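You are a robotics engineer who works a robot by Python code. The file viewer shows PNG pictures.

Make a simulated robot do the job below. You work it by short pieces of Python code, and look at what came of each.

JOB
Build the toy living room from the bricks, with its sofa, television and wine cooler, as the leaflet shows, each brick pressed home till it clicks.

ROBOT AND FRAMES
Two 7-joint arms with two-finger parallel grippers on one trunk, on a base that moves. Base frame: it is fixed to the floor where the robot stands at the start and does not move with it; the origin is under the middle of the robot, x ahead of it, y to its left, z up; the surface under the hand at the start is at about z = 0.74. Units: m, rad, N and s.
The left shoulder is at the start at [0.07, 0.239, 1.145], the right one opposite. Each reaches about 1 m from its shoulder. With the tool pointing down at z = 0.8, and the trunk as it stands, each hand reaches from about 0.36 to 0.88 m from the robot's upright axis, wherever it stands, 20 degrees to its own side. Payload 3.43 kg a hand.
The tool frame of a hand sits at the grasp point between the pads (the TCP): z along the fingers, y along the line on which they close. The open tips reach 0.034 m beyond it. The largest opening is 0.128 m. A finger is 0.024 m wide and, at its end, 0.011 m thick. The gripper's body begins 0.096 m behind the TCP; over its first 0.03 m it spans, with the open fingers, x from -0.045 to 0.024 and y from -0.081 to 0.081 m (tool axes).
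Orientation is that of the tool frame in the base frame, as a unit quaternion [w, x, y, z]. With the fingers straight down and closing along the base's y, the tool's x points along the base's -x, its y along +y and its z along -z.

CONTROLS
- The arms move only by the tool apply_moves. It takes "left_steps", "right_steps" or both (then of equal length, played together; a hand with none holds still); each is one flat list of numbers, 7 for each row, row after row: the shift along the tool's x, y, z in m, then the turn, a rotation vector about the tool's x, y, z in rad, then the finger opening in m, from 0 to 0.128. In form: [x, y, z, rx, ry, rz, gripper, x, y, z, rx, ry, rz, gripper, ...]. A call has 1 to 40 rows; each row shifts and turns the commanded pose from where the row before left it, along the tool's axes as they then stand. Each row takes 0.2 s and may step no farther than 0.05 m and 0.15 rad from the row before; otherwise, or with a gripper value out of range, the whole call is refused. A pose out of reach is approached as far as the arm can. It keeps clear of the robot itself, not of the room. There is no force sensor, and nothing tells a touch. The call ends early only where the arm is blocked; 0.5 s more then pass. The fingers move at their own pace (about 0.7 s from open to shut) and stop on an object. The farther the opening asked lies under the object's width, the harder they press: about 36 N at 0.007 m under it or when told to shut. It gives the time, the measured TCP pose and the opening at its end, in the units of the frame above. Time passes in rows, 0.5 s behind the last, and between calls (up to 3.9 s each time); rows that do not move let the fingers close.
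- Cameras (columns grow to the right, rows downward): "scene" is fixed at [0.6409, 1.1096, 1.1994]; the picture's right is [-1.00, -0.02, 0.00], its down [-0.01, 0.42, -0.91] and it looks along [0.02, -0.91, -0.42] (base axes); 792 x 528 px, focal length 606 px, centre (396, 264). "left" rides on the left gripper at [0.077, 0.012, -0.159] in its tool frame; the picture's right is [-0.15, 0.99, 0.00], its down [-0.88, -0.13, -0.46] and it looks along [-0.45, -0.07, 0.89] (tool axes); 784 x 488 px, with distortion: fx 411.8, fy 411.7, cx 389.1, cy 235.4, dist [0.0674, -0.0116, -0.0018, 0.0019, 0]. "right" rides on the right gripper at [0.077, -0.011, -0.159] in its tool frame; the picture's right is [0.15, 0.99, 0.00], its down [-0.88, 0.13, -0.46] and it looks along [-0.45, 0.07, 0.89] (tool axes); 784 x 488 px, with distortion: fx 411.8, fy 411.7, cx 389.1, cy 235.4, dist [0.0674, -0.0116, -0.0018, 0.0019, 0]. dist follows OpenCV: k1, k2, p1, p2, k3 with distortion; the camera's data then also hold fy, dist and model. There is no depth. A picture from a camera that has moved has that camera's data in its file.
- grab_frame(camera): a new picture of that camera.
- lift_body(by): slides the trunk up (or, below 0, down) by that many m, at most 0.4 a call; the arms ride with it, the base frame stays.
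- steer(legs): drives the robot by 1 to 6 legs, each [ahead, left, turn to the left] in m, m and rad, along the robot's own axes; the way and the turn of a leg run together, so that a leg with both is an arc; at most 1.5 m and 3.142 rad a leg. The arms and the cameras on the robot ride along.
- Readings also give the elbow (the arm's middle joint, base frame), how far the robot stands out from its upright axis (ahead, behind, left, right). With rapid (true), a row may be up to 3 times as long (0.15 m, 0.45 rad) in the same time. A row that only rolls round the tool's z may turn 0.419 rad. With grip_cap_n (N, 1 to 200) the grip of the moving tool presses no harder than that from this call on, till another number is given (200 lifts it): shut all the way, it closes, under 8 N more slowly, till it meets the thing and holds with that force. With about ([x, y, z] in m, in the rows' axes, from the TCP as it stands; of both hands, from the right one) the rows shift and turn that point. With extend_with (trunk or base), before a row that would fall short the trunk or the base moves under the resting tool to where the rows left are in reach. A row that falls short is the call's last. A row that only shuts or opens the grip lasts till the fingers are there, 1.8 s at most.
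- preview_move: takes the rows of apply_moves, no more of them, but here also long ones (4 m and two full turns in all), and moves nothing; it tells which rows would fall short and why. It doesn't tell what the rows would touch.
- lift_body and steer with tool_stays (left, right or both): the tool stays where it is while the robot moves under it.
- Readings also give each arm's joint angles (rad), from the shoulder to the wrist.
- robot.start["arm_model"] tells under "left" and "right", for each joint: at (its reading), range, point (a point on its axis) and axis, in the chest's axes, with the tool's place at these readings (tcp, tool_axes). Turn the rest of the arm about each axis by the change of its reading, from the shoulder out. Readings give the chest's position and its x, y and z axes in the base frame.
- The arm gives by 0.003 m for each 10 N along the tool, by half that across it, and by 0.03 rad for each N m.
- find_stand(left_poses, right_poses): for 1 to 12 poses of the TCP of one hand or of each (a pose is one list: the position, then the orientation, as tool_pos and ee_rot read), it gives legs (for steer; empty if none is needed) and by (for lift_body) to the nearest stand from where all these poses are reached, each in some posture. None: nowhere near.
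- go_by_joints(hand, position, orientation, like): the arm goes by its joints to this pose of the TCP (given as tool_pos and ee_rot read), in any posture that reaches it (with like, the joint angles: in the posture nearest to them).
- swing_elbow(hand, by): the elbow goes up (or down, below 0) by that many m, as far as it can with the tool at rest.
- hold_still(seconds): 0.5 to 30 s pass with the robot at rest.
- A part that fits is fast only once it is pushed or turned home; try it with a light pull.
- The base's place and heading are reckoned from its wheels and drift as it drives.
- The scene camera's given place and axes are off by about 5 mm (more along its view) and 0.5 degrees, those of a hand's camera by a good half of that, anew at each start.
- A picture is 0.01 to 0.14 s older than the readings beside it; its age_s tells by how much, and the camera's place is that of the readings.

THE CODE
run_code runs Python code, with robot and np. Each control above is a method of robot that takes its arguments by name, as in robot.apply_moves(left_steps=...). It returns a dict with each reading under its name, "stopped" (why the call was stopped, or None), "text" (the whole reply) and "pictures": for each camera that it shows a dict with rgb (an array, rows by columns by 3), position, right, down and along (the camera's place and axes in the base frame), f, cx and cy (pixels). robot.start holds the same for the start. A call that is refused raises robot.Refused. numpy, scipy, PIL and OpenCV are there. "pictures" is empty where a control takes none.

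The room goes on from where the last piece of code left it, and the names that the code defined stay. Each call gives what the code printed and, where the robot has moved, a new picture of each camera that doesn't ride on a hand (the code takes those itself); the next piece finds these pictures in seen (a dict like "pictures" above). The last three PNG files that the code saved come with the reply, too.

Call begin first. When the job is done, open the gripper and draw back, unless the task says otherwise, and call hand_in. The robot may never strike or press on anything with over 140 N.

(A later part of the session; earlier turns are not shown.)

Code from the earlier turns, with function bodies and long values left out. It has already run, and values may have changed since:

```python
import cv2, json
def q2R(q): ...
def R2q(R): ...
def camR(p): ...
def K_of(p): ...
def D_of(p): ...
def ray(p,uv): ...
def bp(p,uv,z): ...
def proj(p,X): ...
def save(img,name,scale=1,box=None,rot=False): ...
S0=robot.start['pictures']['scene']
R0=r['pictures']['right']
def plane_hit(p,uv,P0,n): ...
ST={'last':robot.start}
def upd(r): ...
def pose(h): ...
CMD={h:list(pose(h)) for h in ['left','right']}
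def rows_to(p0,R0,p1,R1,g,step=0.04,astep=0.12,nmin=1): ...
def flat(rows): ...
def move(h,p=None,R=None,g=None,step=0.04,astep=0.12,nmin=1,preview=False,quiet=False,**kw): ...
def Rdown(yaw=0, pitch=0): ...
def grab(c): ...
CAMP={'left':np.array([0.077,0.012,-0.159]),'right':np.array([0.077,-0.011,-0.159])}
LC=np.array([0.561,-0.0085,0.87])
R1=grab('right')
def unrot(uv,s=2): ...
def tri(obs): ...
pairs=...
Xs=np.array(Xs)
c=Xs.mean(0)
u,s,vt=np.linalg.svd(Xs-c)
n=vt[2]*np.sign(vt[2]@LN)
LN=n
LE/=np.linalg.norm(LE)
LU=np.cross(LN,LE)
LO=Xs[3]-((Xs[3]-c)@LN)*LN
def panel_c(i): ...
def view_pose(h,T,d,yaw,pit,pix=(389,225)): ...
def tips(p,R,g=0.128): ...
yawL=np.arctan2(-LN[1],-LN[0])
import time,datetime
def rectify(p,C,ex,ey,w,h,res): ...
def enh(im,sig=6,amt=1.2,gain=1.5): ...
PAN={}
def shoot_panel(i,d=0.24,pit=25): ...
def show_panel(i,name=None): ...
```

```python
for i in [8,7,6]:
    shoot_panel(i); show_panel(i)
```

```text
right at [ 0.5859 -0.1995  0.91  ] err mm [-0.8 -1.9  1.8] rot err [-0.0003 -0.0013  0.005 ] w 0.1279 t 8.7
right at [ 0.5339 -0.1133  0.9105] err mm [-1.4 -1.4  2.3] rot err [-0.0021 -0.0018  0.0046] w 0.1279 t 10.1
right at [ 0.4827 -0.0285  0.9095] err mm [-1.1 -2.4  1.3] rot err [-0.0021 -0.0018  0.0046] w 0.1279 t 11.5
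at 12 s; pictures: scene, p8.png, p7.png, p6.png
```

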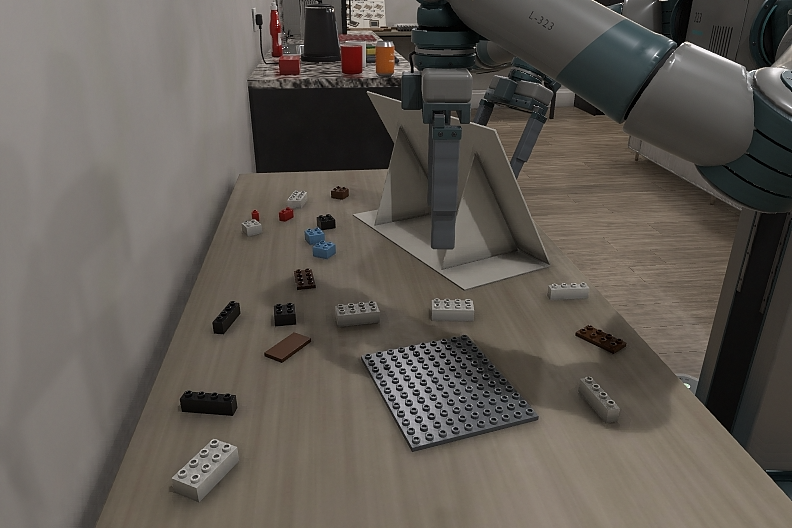

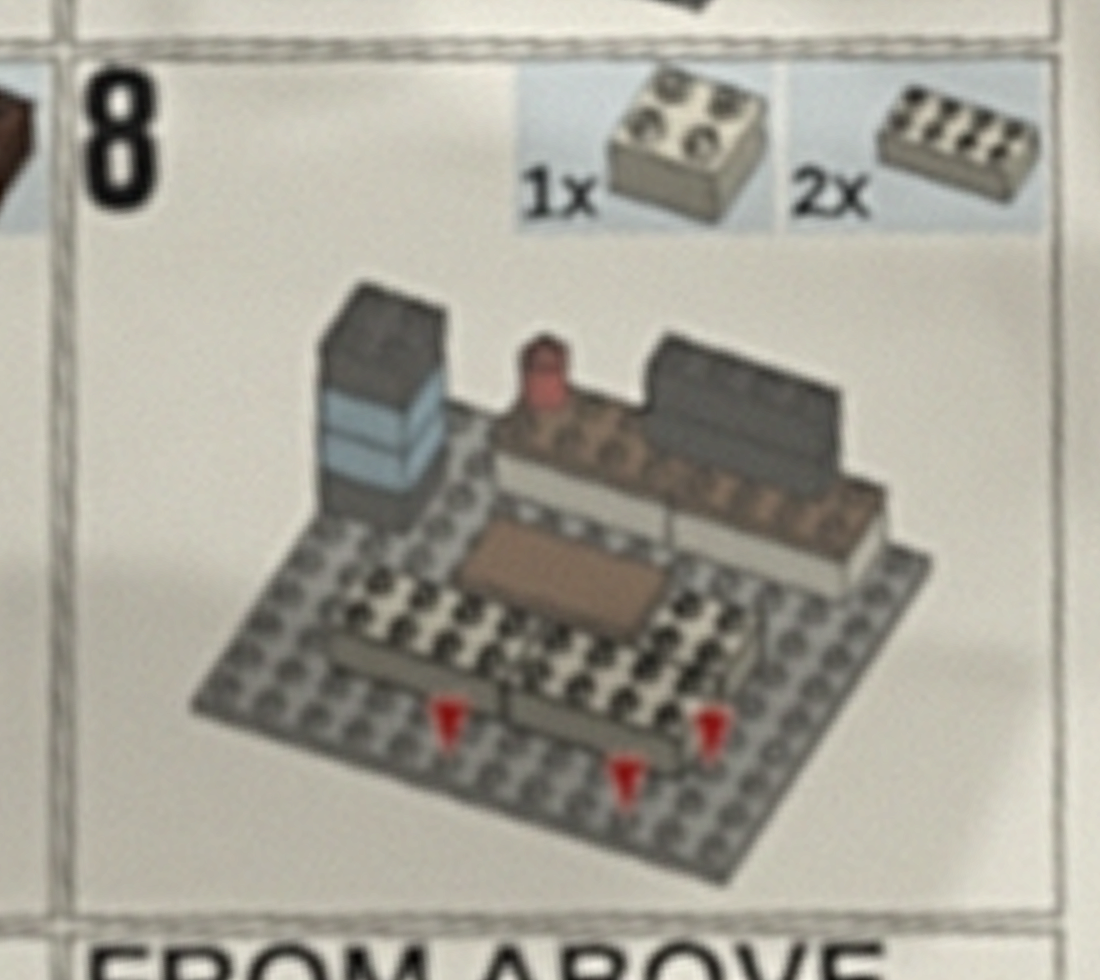

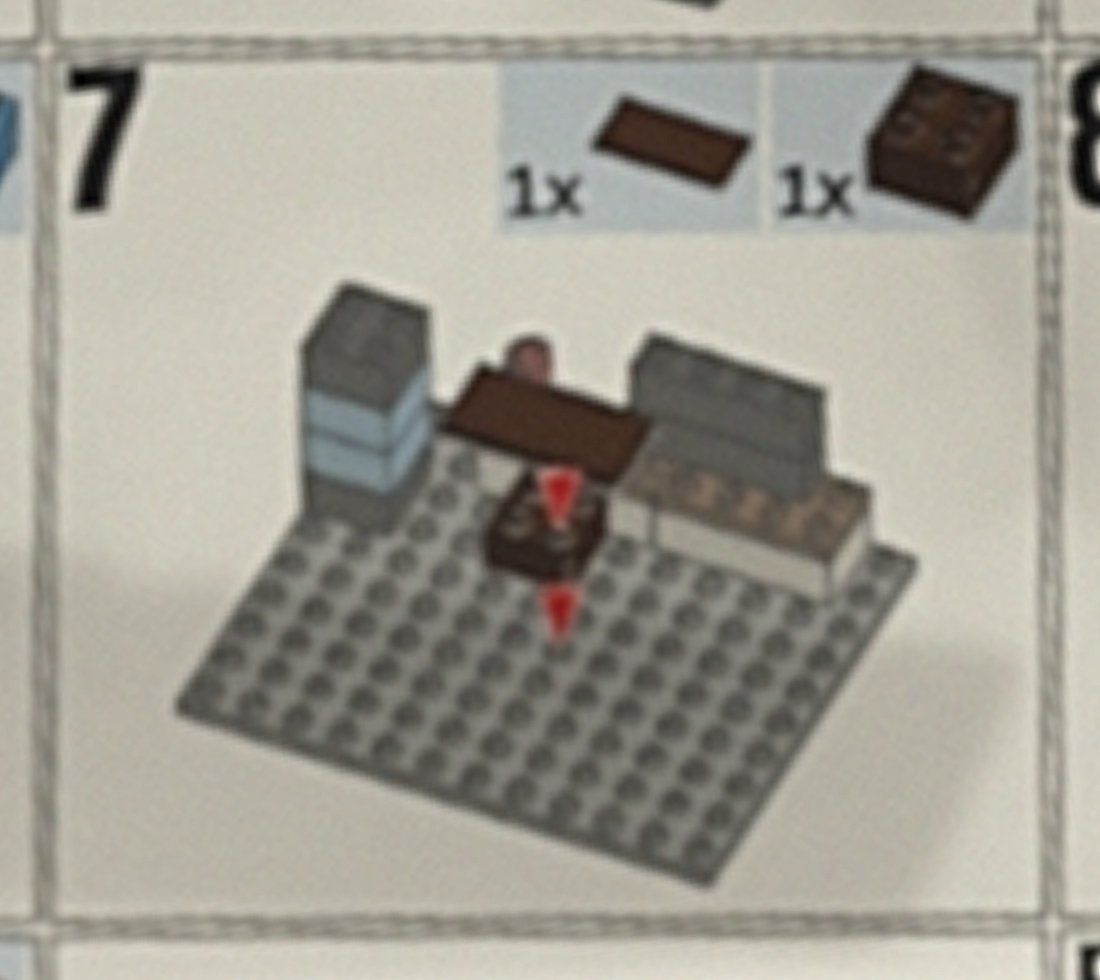

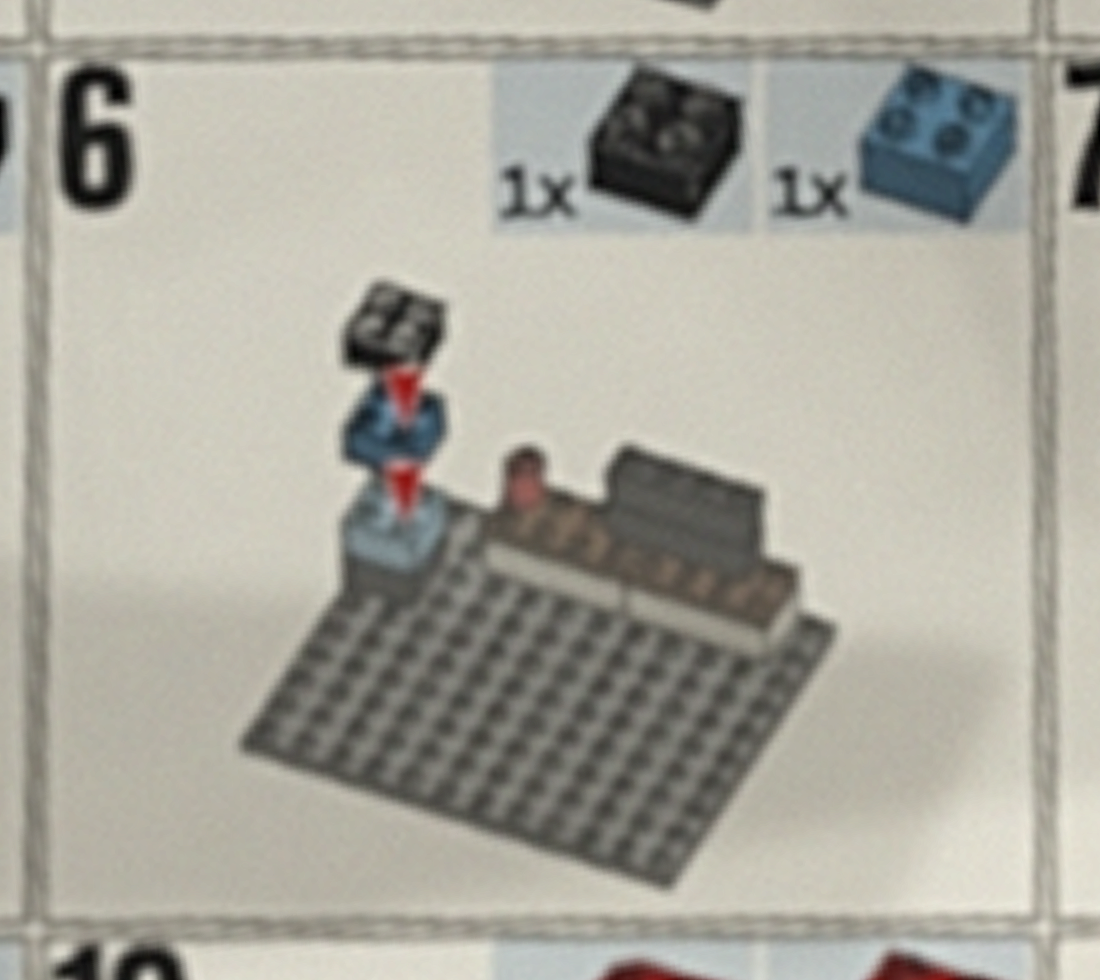

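```python
for i in [5,10,11]:
    shoot_panel(i); show_panel(i)
```

```text
right at [0.4308 0.0577 0.911 ] err mm [-1.6 -1.9  2.8] rot err [-0.0021 -0.0018  0.0046] w 0.1279 t 12.9
right at [ 0.4471 -0.0493  0.8319] err mm [ 0.  -1.1  0.5] rot err [-0.0003 -0.0013  0.005 ] w 0.1279 t 14.7
right at [ 0.4984 -0.138   0.8328] err mm [-0.1 -4.1  1.4] rot err [0.0011 0.0011 0.0055] w 0.1279 t 16.1
at 16 s; pictures: scene, p5.png, p10.png, p11.png
```

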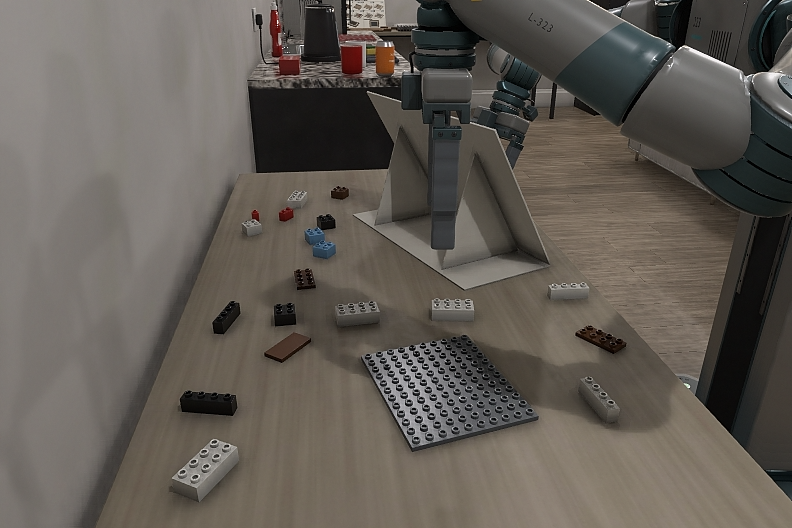

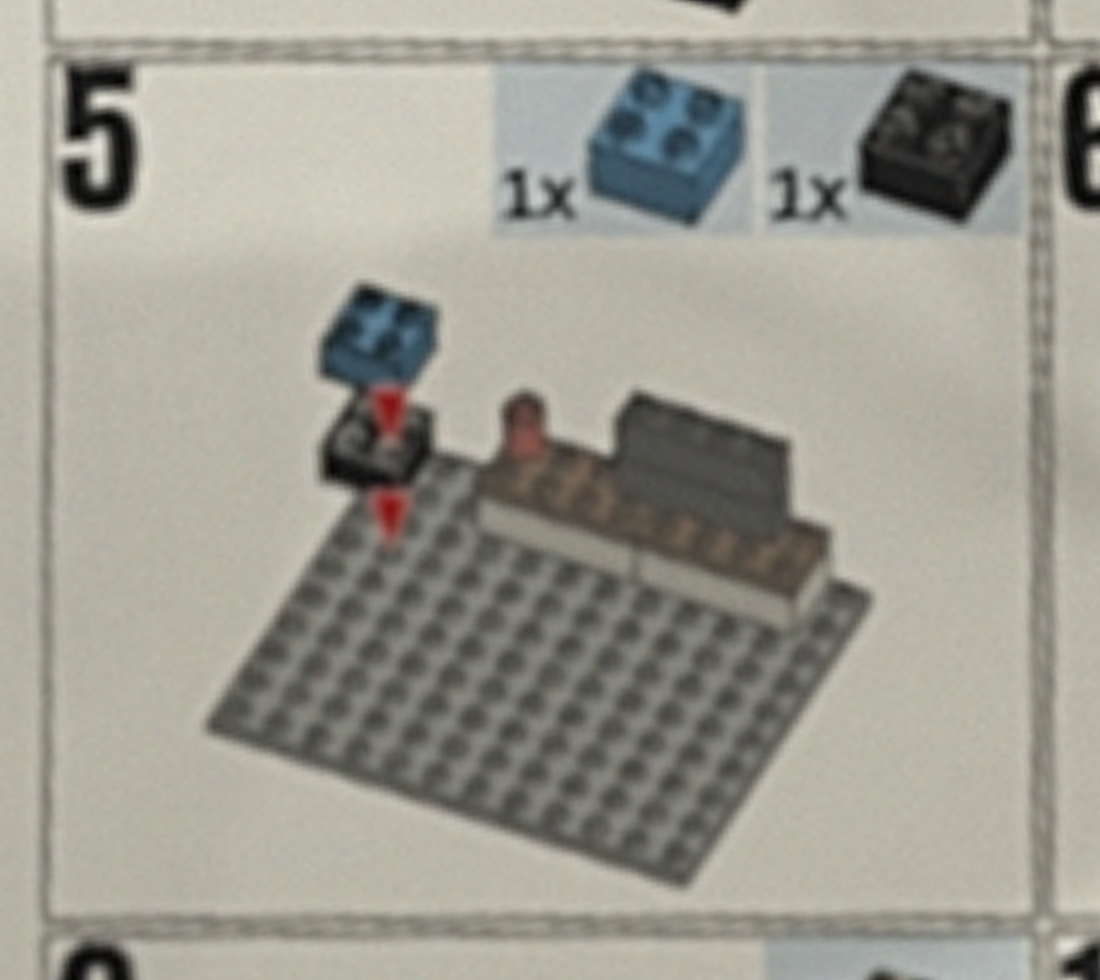

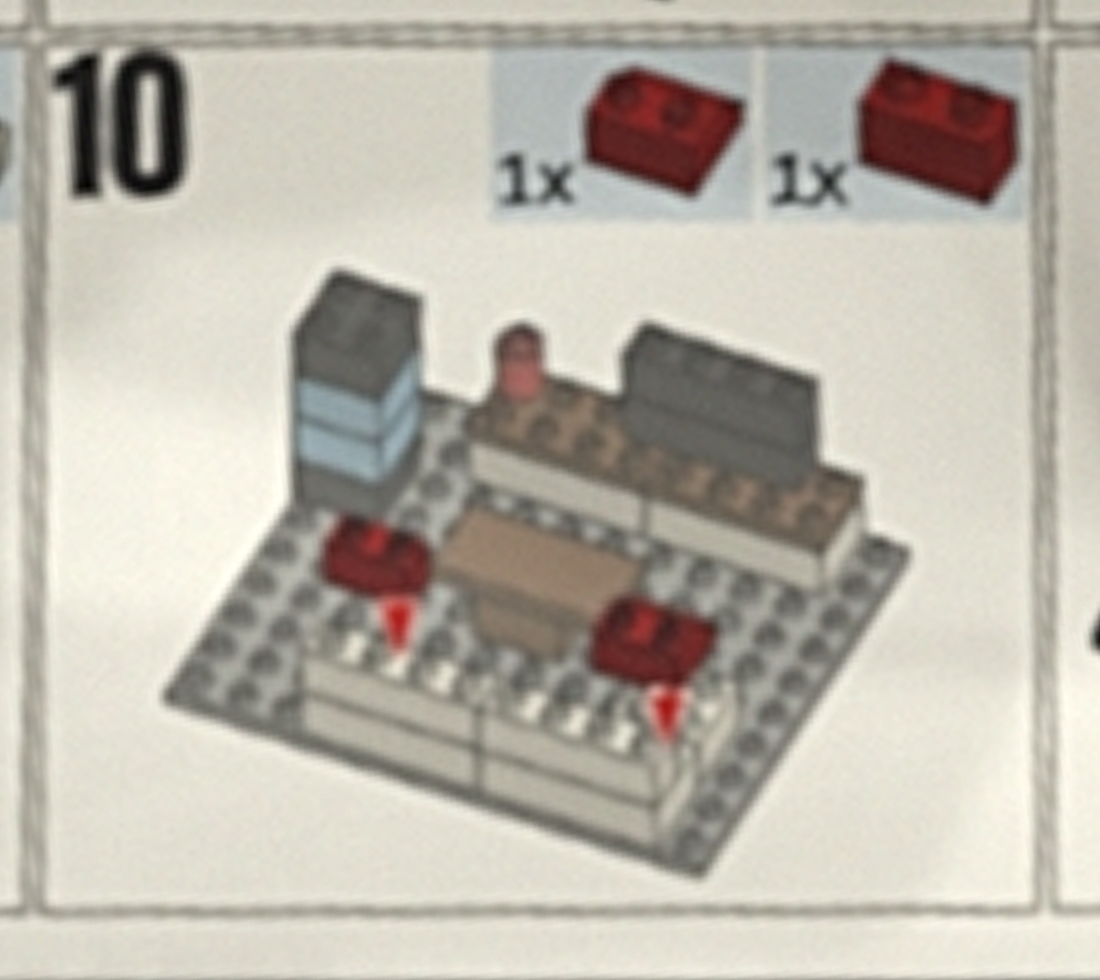

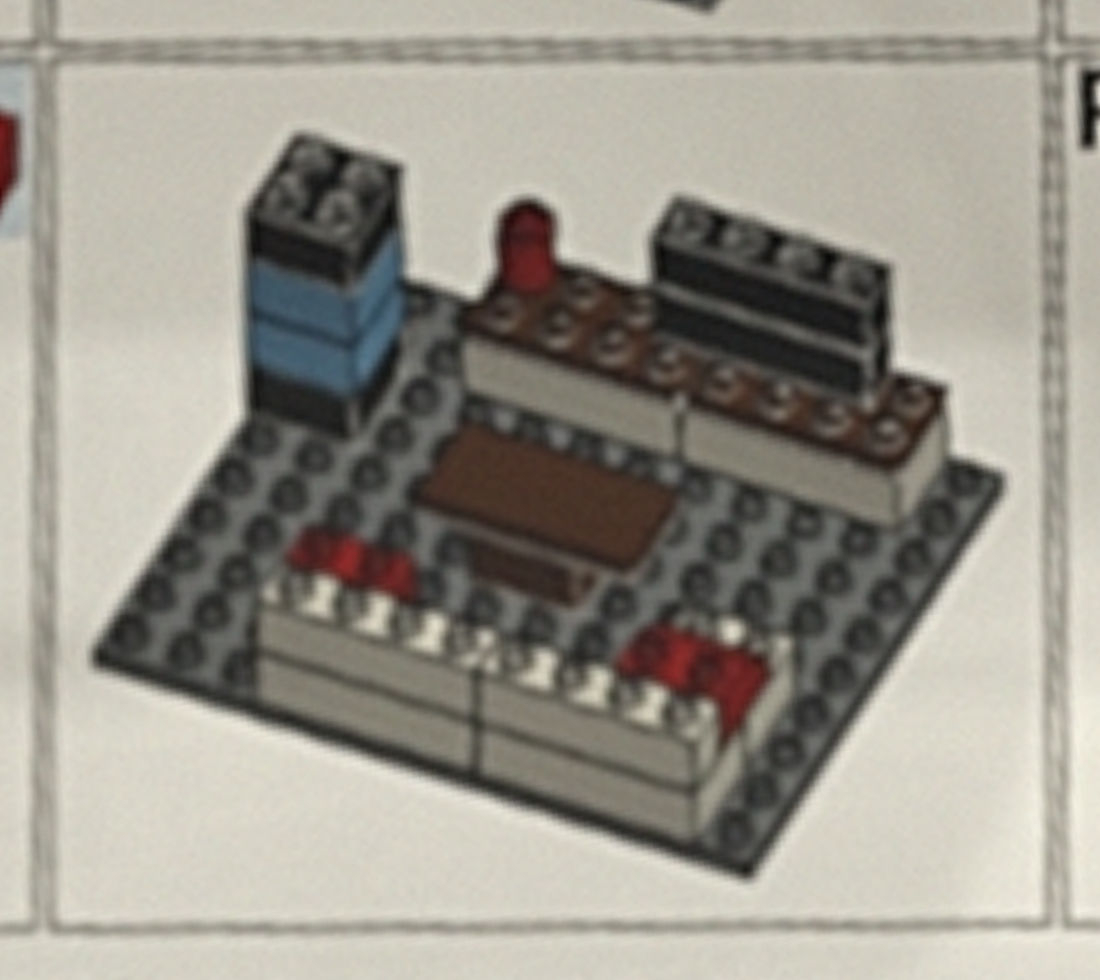

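```python
shoot_panel(12); show_panel(12)
PAN[9]=PAN[10]+PAN[5][:0]
p,R=view_pose('right',panel_c(9),0.25,yawL+0.35,15)
t=tips(p,R); print(p,((t-LO)@LN).min(),t[:,2].min())
move('right',CMD['right'][0]+LN*0.03)
print(move('right',p,R,preview=True))
show_panel(9)
```

```text
right at [ 0.5486 -0.2217  0.8331] err mm [-1.4 -2.   1.7] rot err [-0.0012 -0.0036  0.0026] w 0.1279 t 17.9
[0.40918374 0.02683401 0.84663501] 0.009957644128375126 0.8106876990971301
right at [ 0.5263 -0.2349  0.8484] err mm [-1.2 -1.7  2.4] rot err [-0.0007 -0.0055  0.0025] w 0.1279 t 18.7
every row is in reach
at 19 s; pictures: scene, p12.png, p9.png
```

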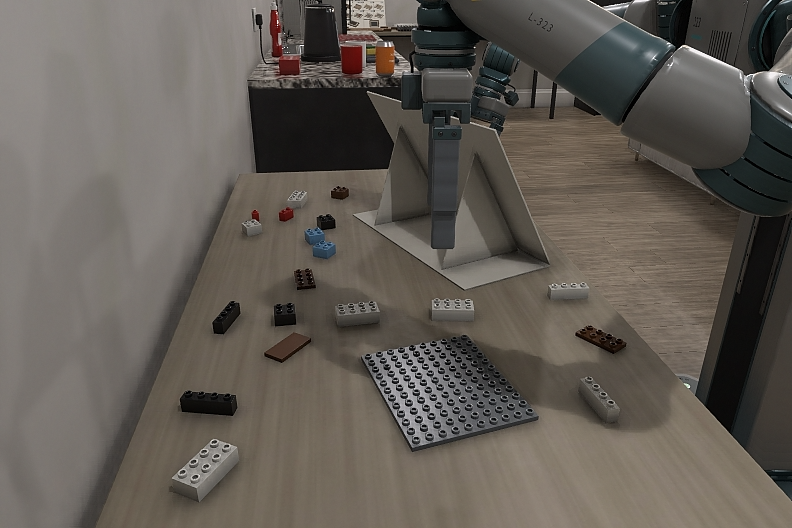

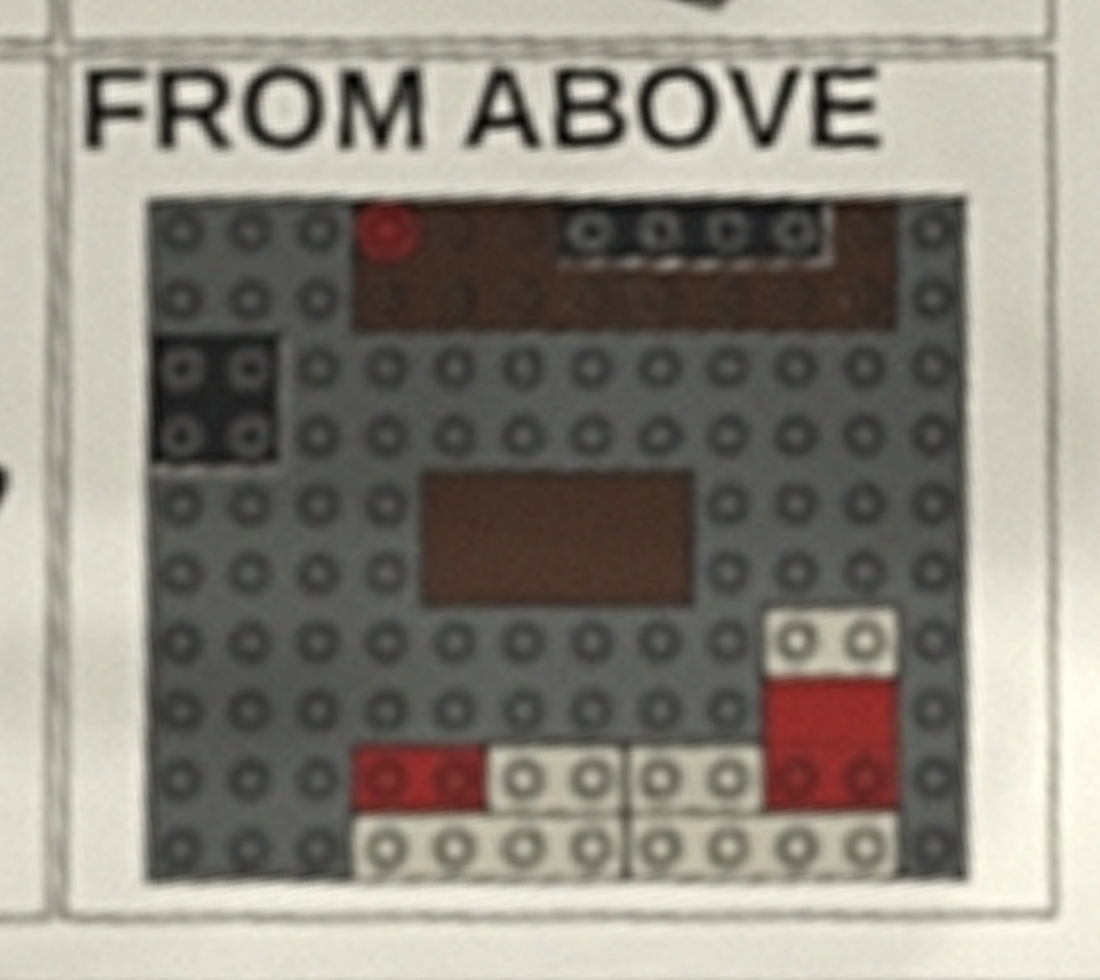

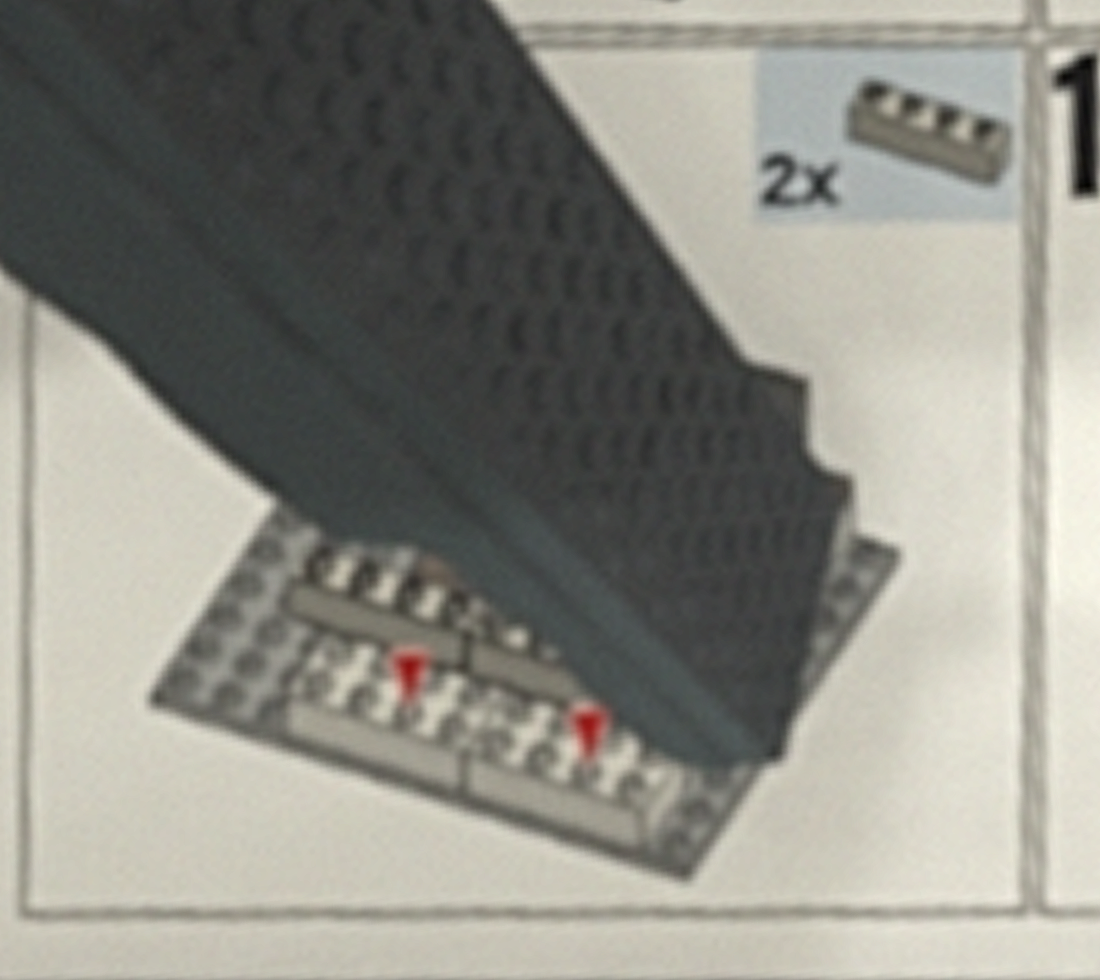

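```python
p,R=view_pose('right',panel_c(6)+LU*0.09+LE*0.03,0.36,yawL,20,pix=(389,160))
print(p); 
move('right',p,R,step=0.03)
R2=grab('right'); save(R2['rgb'],'r.png',1.5,rot=True)
save(enh(rectify(R2,LO+LU*0.06,LE,-LU,0.44,0.33,0.0003),3),'r2.png')
```

```text
[ 0.50284281 -0.05011986  1.11159303]
right at [ 0.5013 -0.0519  1.1144] err mm [-1.5 -1.8  2.8] rot err [ 0.001  -0.0052 -0.002 ] w 0.1279 t 22.2
at 22 s; pictures: scene, r.png, r2.png
```

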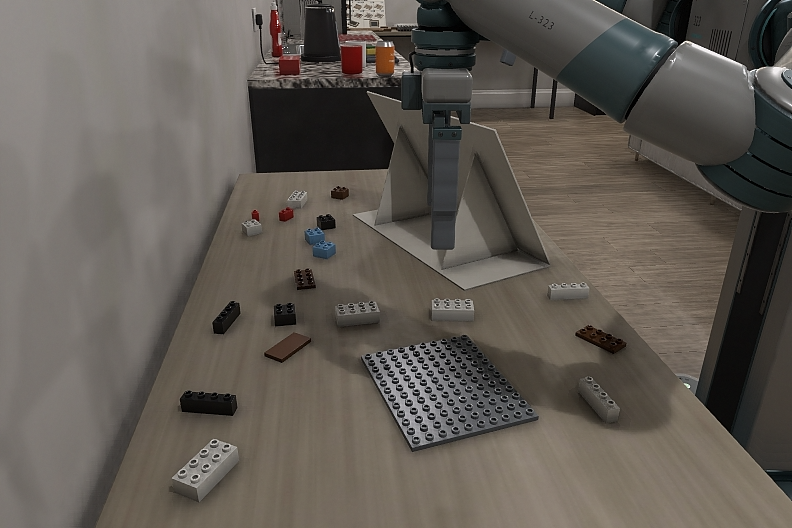

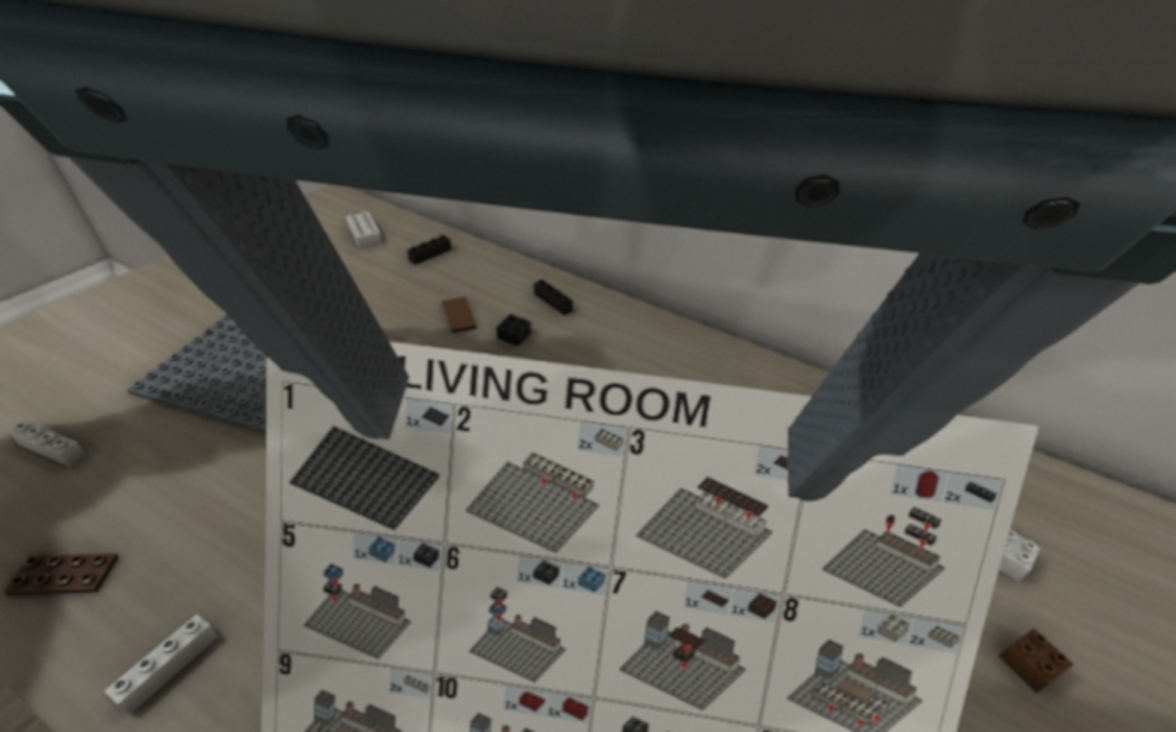

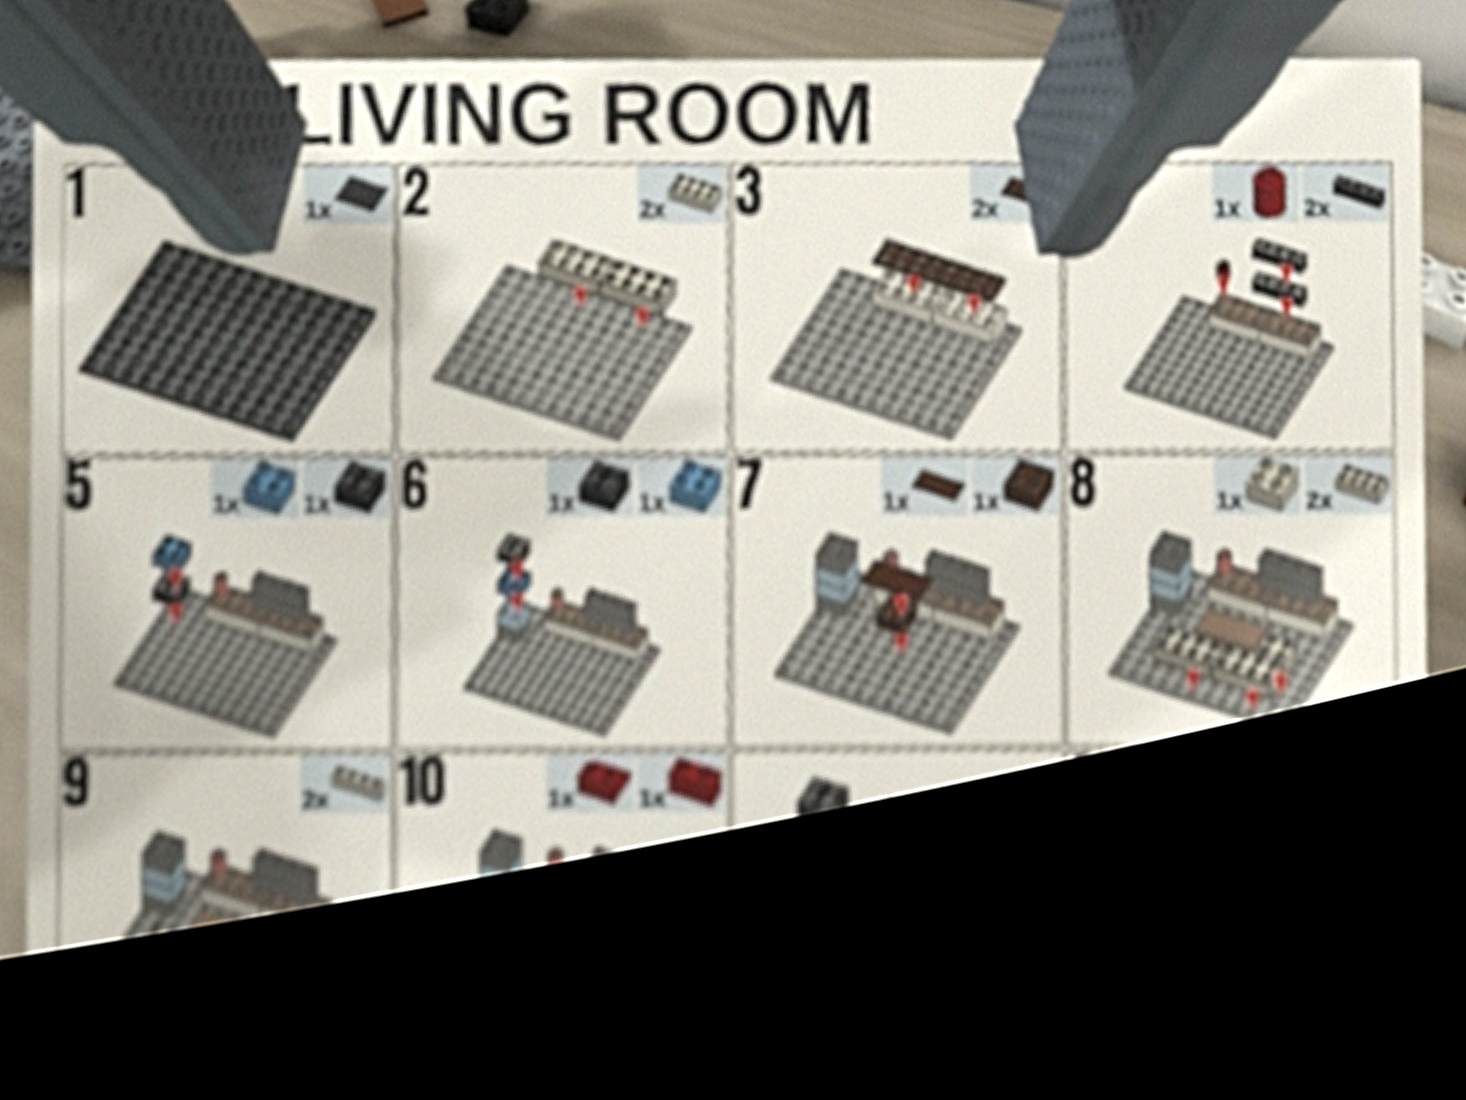

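```python
print(move('right',[0.74,-0.2,1.12],Rdown(0.2,0),preview=True))
move('right',[0.74,-0.2,1.12],Rdown(0.2,0))
R3=grab('right'); save(R3['rgb'],'r.png',1.5,rot=True)
for nm,uv in dict(w24a=(205,462),w24b=(357,308),w24c=(452,304),w24d=(297,195),pl1=(304,276),pl2=(600,336),round=(255,212),k14a=(227,311),k14b=(208,396),k22a=(285,309),k22b=(326,217),b1=(314,232),b2=(324,245),br=(340,189),tile=(288,345),w22=(251,224),w14a=(569,286),w14b=(600,392),r12=(286,211)).items():
    print(nm,bp(S0,uv,0.759 if nm[:2] not in('pl','ti') else 0.746).round(3))
```

```text
every row is in reach
right at [ 0.7399 -0.2033  1.1231] err mm [-0.1 -3.3  3.1] rot err [0.008  0.0008 0.0043] w 0.1279 t 24.3
w24a [0.843 0.644 0.759]
w24b [0.715 0.323 0.759]
w24c [0.573 0.308 0.759]
w24d [ 0.892 -0.198  0.759]
pl1 [0.816 0.191 0.746]
pl2 [0.368 0.374 0.746]
round [ 0.962 -0.085  0.759]
k14a [0.906 0.336 0.759]
k14b [0.873 0.537 0.759]
k22a [0.821 0.328 0.759]
k22b [ 0.809 -0.058  0.759]
b1 [0.822 0.024 0.759]
b2 [0.794 0.088 0.759]
br [ 0.799 -0.244  0.759]
tile [0.804 0.406 0.746]
w22 [ 0.954 -0.015  0.759]
w14a [0.383 0.245 0.759]
w14b [0.412 0.52  0.759]
r12 [ 0.898 -0.092  0.759]
at 24 s; pictures: scene, r.png
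```

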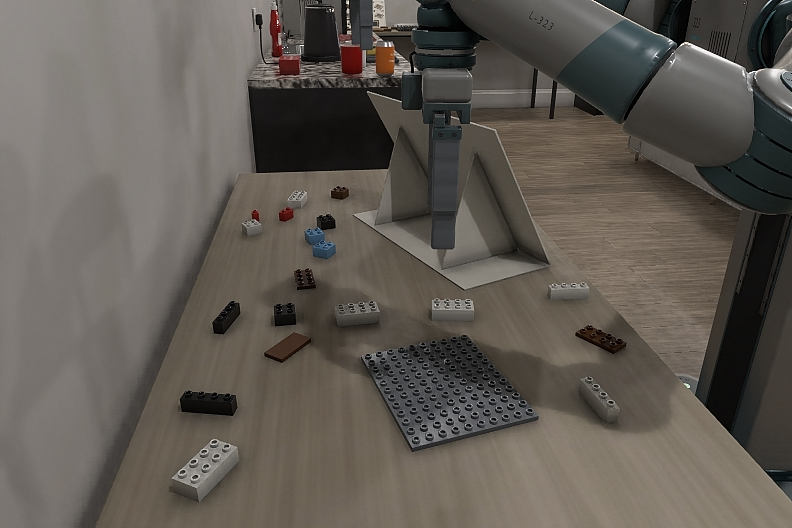

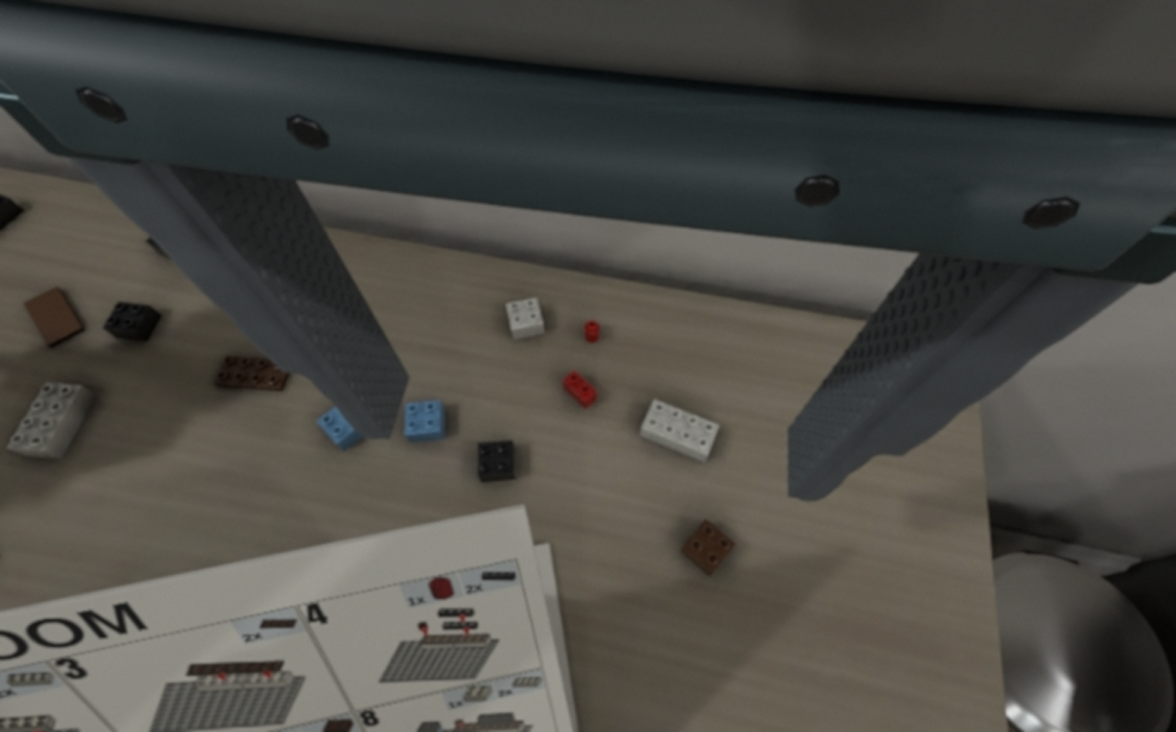

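```python
print(ST['last']['text'])
move('right',[0.5,-0.4,1.1],Rdown(0.4,0))
print(move('right',[0.33,-0.42,1.05],Rdown(1.7,0),preview=True))
```

```text
t: 24.3
left_tool_pos: [0.6044, 0.446, 0.9851]
left_ee_rot: [-0.001, 0.0, 1.0, -0.001]
left_gripper_width: 0.128
left_joint angles: [1.279, 0.984, -0.888, 1.637, 1.424, -2.011, 0.565]
left_elbow: [0.3262, 0.5808, 1.0864]
right_tool_pos: [0.7399, -0.2033, 1.1231]
right_ee_rot: [0.0, -0.102, 0.995, 0.004]
right_gripper_width: 0.1279
right_joint angles: [1.88, 0.394, -1.536, 1.012, -1.401, 1.845, -2.698]
right_elbow: [0.4549, -0.3776, 1.2656]
right joints allow a turn about the tool's z of: [5.76, -0.175]
trunk travel left (down, up): [-0.62, 0.32]
robot x, y, heading: [0.0003, 0.0002, 0.003]
stands out: [0.795, 0.299, 0.667, 0.447]
chest position: [0.0043, -0.0001, 1.1387]
chest axes: [[1.0, -0.0001, -0.0045], [0.0001, 1.0, -0.0009], [0.0045, 0.0009, 1.0]]
right at [ 0.4991 -0.4036  1.1019] err mm [-0.9 -3.6  1.9] rot err [ 0.0008 -0.0039  0.0026] w 0.1279 t 27.4
right hand would fall short: row 4, 5, 6, 7, 8, 9, 10, 11 (row 4: joint 6, 7 at its end (1 is at the shoulder); short by 0.008 m and 0.07 rad; another posture of the arm reaches the last pose; with extend_with the robot looks for a place from which the rows are in reach)
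at 27 s; pictures: scene
```

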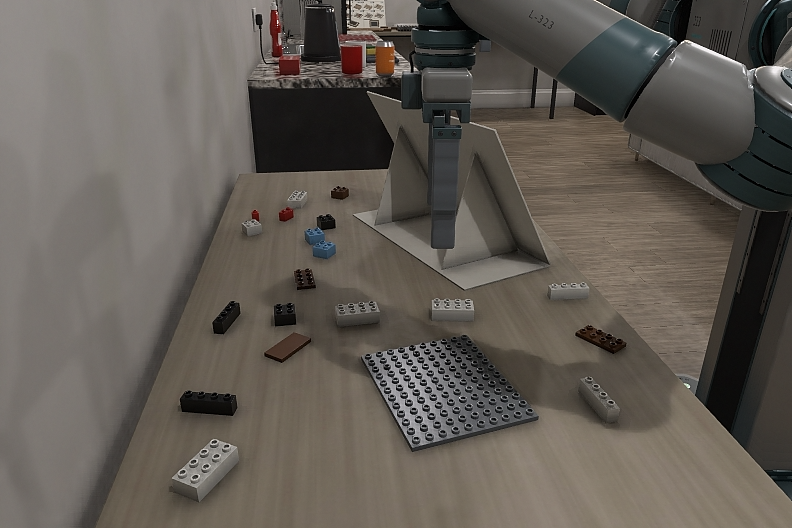

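```python
print(move('right',[0.48,-0.42,1.08],Rdown(-1.5,0),preview=True))
move('right',[0.48,-0.42,1.08],Rdown(-1.5,0),astep=0.14)
print(move('right',[0.42,-0.42,1.05],Rdown(-3.9,0),preview=True))
move('right',[0.42,-0.42,1.05],Rdown(-3.9,0),astep=0.14)
R4=grab('right'); save(R4['rgb'],'r.png',1.5,rot=True)
```

```text
every row is in reach
right at [ 0.4797 -0.4234  1.0809] err mm [-0.3 -3.4  0.9] rot err [-0.0014 -0.0015  0.0014] w 0.1279 t 30.6
every row is in reach
right at [ 0.4194 -0.4242  1.0508] err mm [-0.6 -4.2  0.8] rot err [-0.0019  0.0007 -0.0015] w 0.1279 t 34.7
at 35 s; pictures: scene, r.png
```

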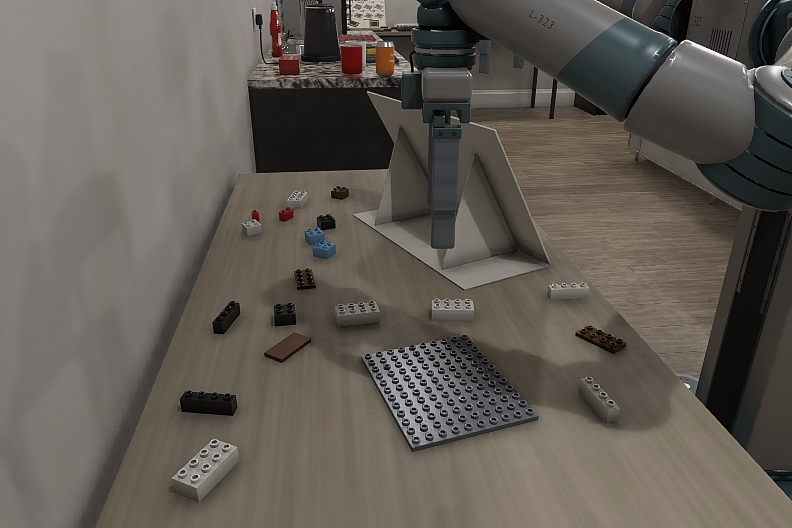

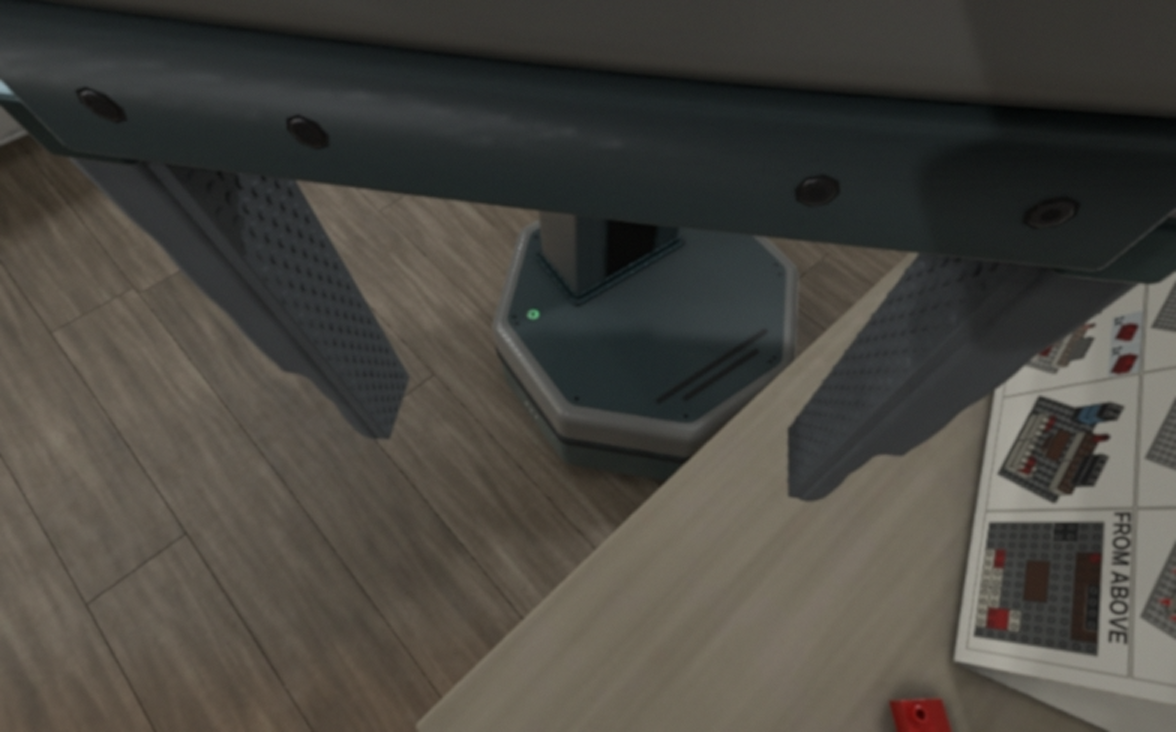

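```python
print(bp(R4,[unrot((418,722),1.5),unrot((905,262),1.5)],0.74))
for z in (0.2,0.25,0.3): print(z,bp(R4,[unrot((578,298),1.5),unrot((680,238),1.5),unrot((690,425),1.5),unrot((790,350),1.5),unrot((500,325),1.5)],z).round(3).tolist())
move('right',[0.40,-0.55,1.02],Rdown(-1.5,0),astep=0.14)
move('right',[0.30,-0.65,1.0],Rdown(0.0,0),astep=0.14)
for pit in (30,45):
    print(move('right',[0.22,-0.62,0.68],Rdown(0.7,np.radians(pit)),preview=True))
```

```text
[[ 0.42795256 -0.56690805  0.74      ]
 [ 0.35557574 -0.02139043  0.74      ]]
0.2 [[-0.098, -0.091, 0.2], [-0.099, 0.167, 0.2], [0.238, -0.082, 0.2], [0.227, 0.167, 0.2], [-0.133, -0.248, 0.2]]
0.25 [[-0.07, -0.109, 0.25], [-0.071, 0.135, 0.25], [0.25, -0.101, 0.25], [0.239, 0.136, 0.25], [-0.102, -0.259, 0.25]]
0.3 [[-0.041, -0.128, 0.3], [-0.042, 0.104, 0.3], [0.262, -0.12, 0.3], [0.252, 0.104, 0.3], [-0.072, -0.27, 0.3]]
right at [ 0.3999 -0.5534  1.0202] err mm [-0.1 -3.4  0.2] rot err [ 0.0001 -0.0028  0.0042] w 0.1279 t 38.9
right at [ 0.3006 -0.6528  1.    ] err mm [ 0.6 -2.8  0. ] rot err [ 0.002 -0.004  0.   ] w 0.1279 t 42.3
right hand would fall short: row 1, 2, 3, 4, 5, 6, 7, 8, 9 (row 1: joint 6, 7 at its end (1 is at the shoulder); short by 0.037 m and 0.105 rad; another posture of the arm reaches the last pose; with extend_with the robot looks for a place from which the rows are in reach)
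right hand would fall short: row 1, 2, 3, 4, 5, 6, 7, 8, 9 (row 1: joint 6, 7 at its end (1 is at the shoulder); short by 0.037 m and 0.122 rad; another posture of the arm reaches the last pose; with extend_with the robot looks for a place from which the rows are in reach)
at 42 s; pictures: scene
```

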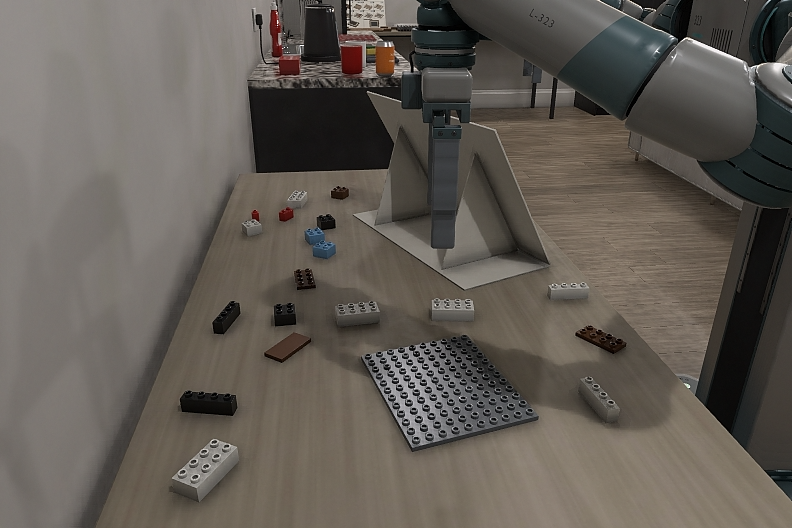

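```python
print(ST['last']['text'])
for p,y,pit in [([0.22,-0.62,0.8],0.0,0),([0.22,-0.62,0.8],0.0,15),([0.2,-0.6,0.75],-0.2,20)]:
    print(move('right',p,Rdown(y,np.radians(pit)),preview=True))
R5=grab('right'); save(R5['rgb'],'r.png',1.5,rot=True)
```

```text
t: 42.3
left_tool_pos: [0.6042, 0.445, 0.9842]
left_ee_rot: [-0.002, 0.0, 1.0, -0.001]
left_gripper_width: 0.128
left_joint angles: [1.281, 0.983, -0.904, 1.63, 1.422, -1.997, 0.56]
left_elbow: [0.3219, 0.5802, 1.0857]
right_tool_pos: [0.3006, -0.6528, 1.0]
right_ee_rot: [0.002, 0.0, 1.0, 0.001]
right_gripper_width: 0.1279
right_joint angles: [2.11, 1.866, -1.672, 1.979, -1.545, 2.009, -3.014]
right_elbow: [-0.0072, -0.6601, 1.0937]
right joints allow a turn about the tool's z of: [5.934, 0.0]
trunk travel left (down, up): [-0.622, 0.318]
robot x, y, heading: [0.0003, 0.0002, 0.003]
stands out: [0.662, 0.299, 0.665, 0.734]
chest position: [0.0032, 0.0, 1.1424]
chest axes: [[1.0, 0.0, -0.0025], [0.0, 1.0, 0.0005], [0.0025, -0.0005, 1.0]]
right hand would fall short: row 1, 3 (row 1: joint 6, 7 at its end (1 is at the shoulder); short by 0.012 m and 0.0 rad; another posture of the arm reaches the last pose; with extend_with the robot looks for a place from which the rows are in reach)
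right hand would fall short: row 1, 2, 3, 4, 5, 6 (row 1: joint 6, 7 at its end (1 is at the shoulder); short by 0.024 m and 0.035 rad; another posture of the arm reaches the last pose; with extend_with the robot looks for a place from which the rows are in reach)
every row is in reach
at 42 s; pictures: scene, r.png
```

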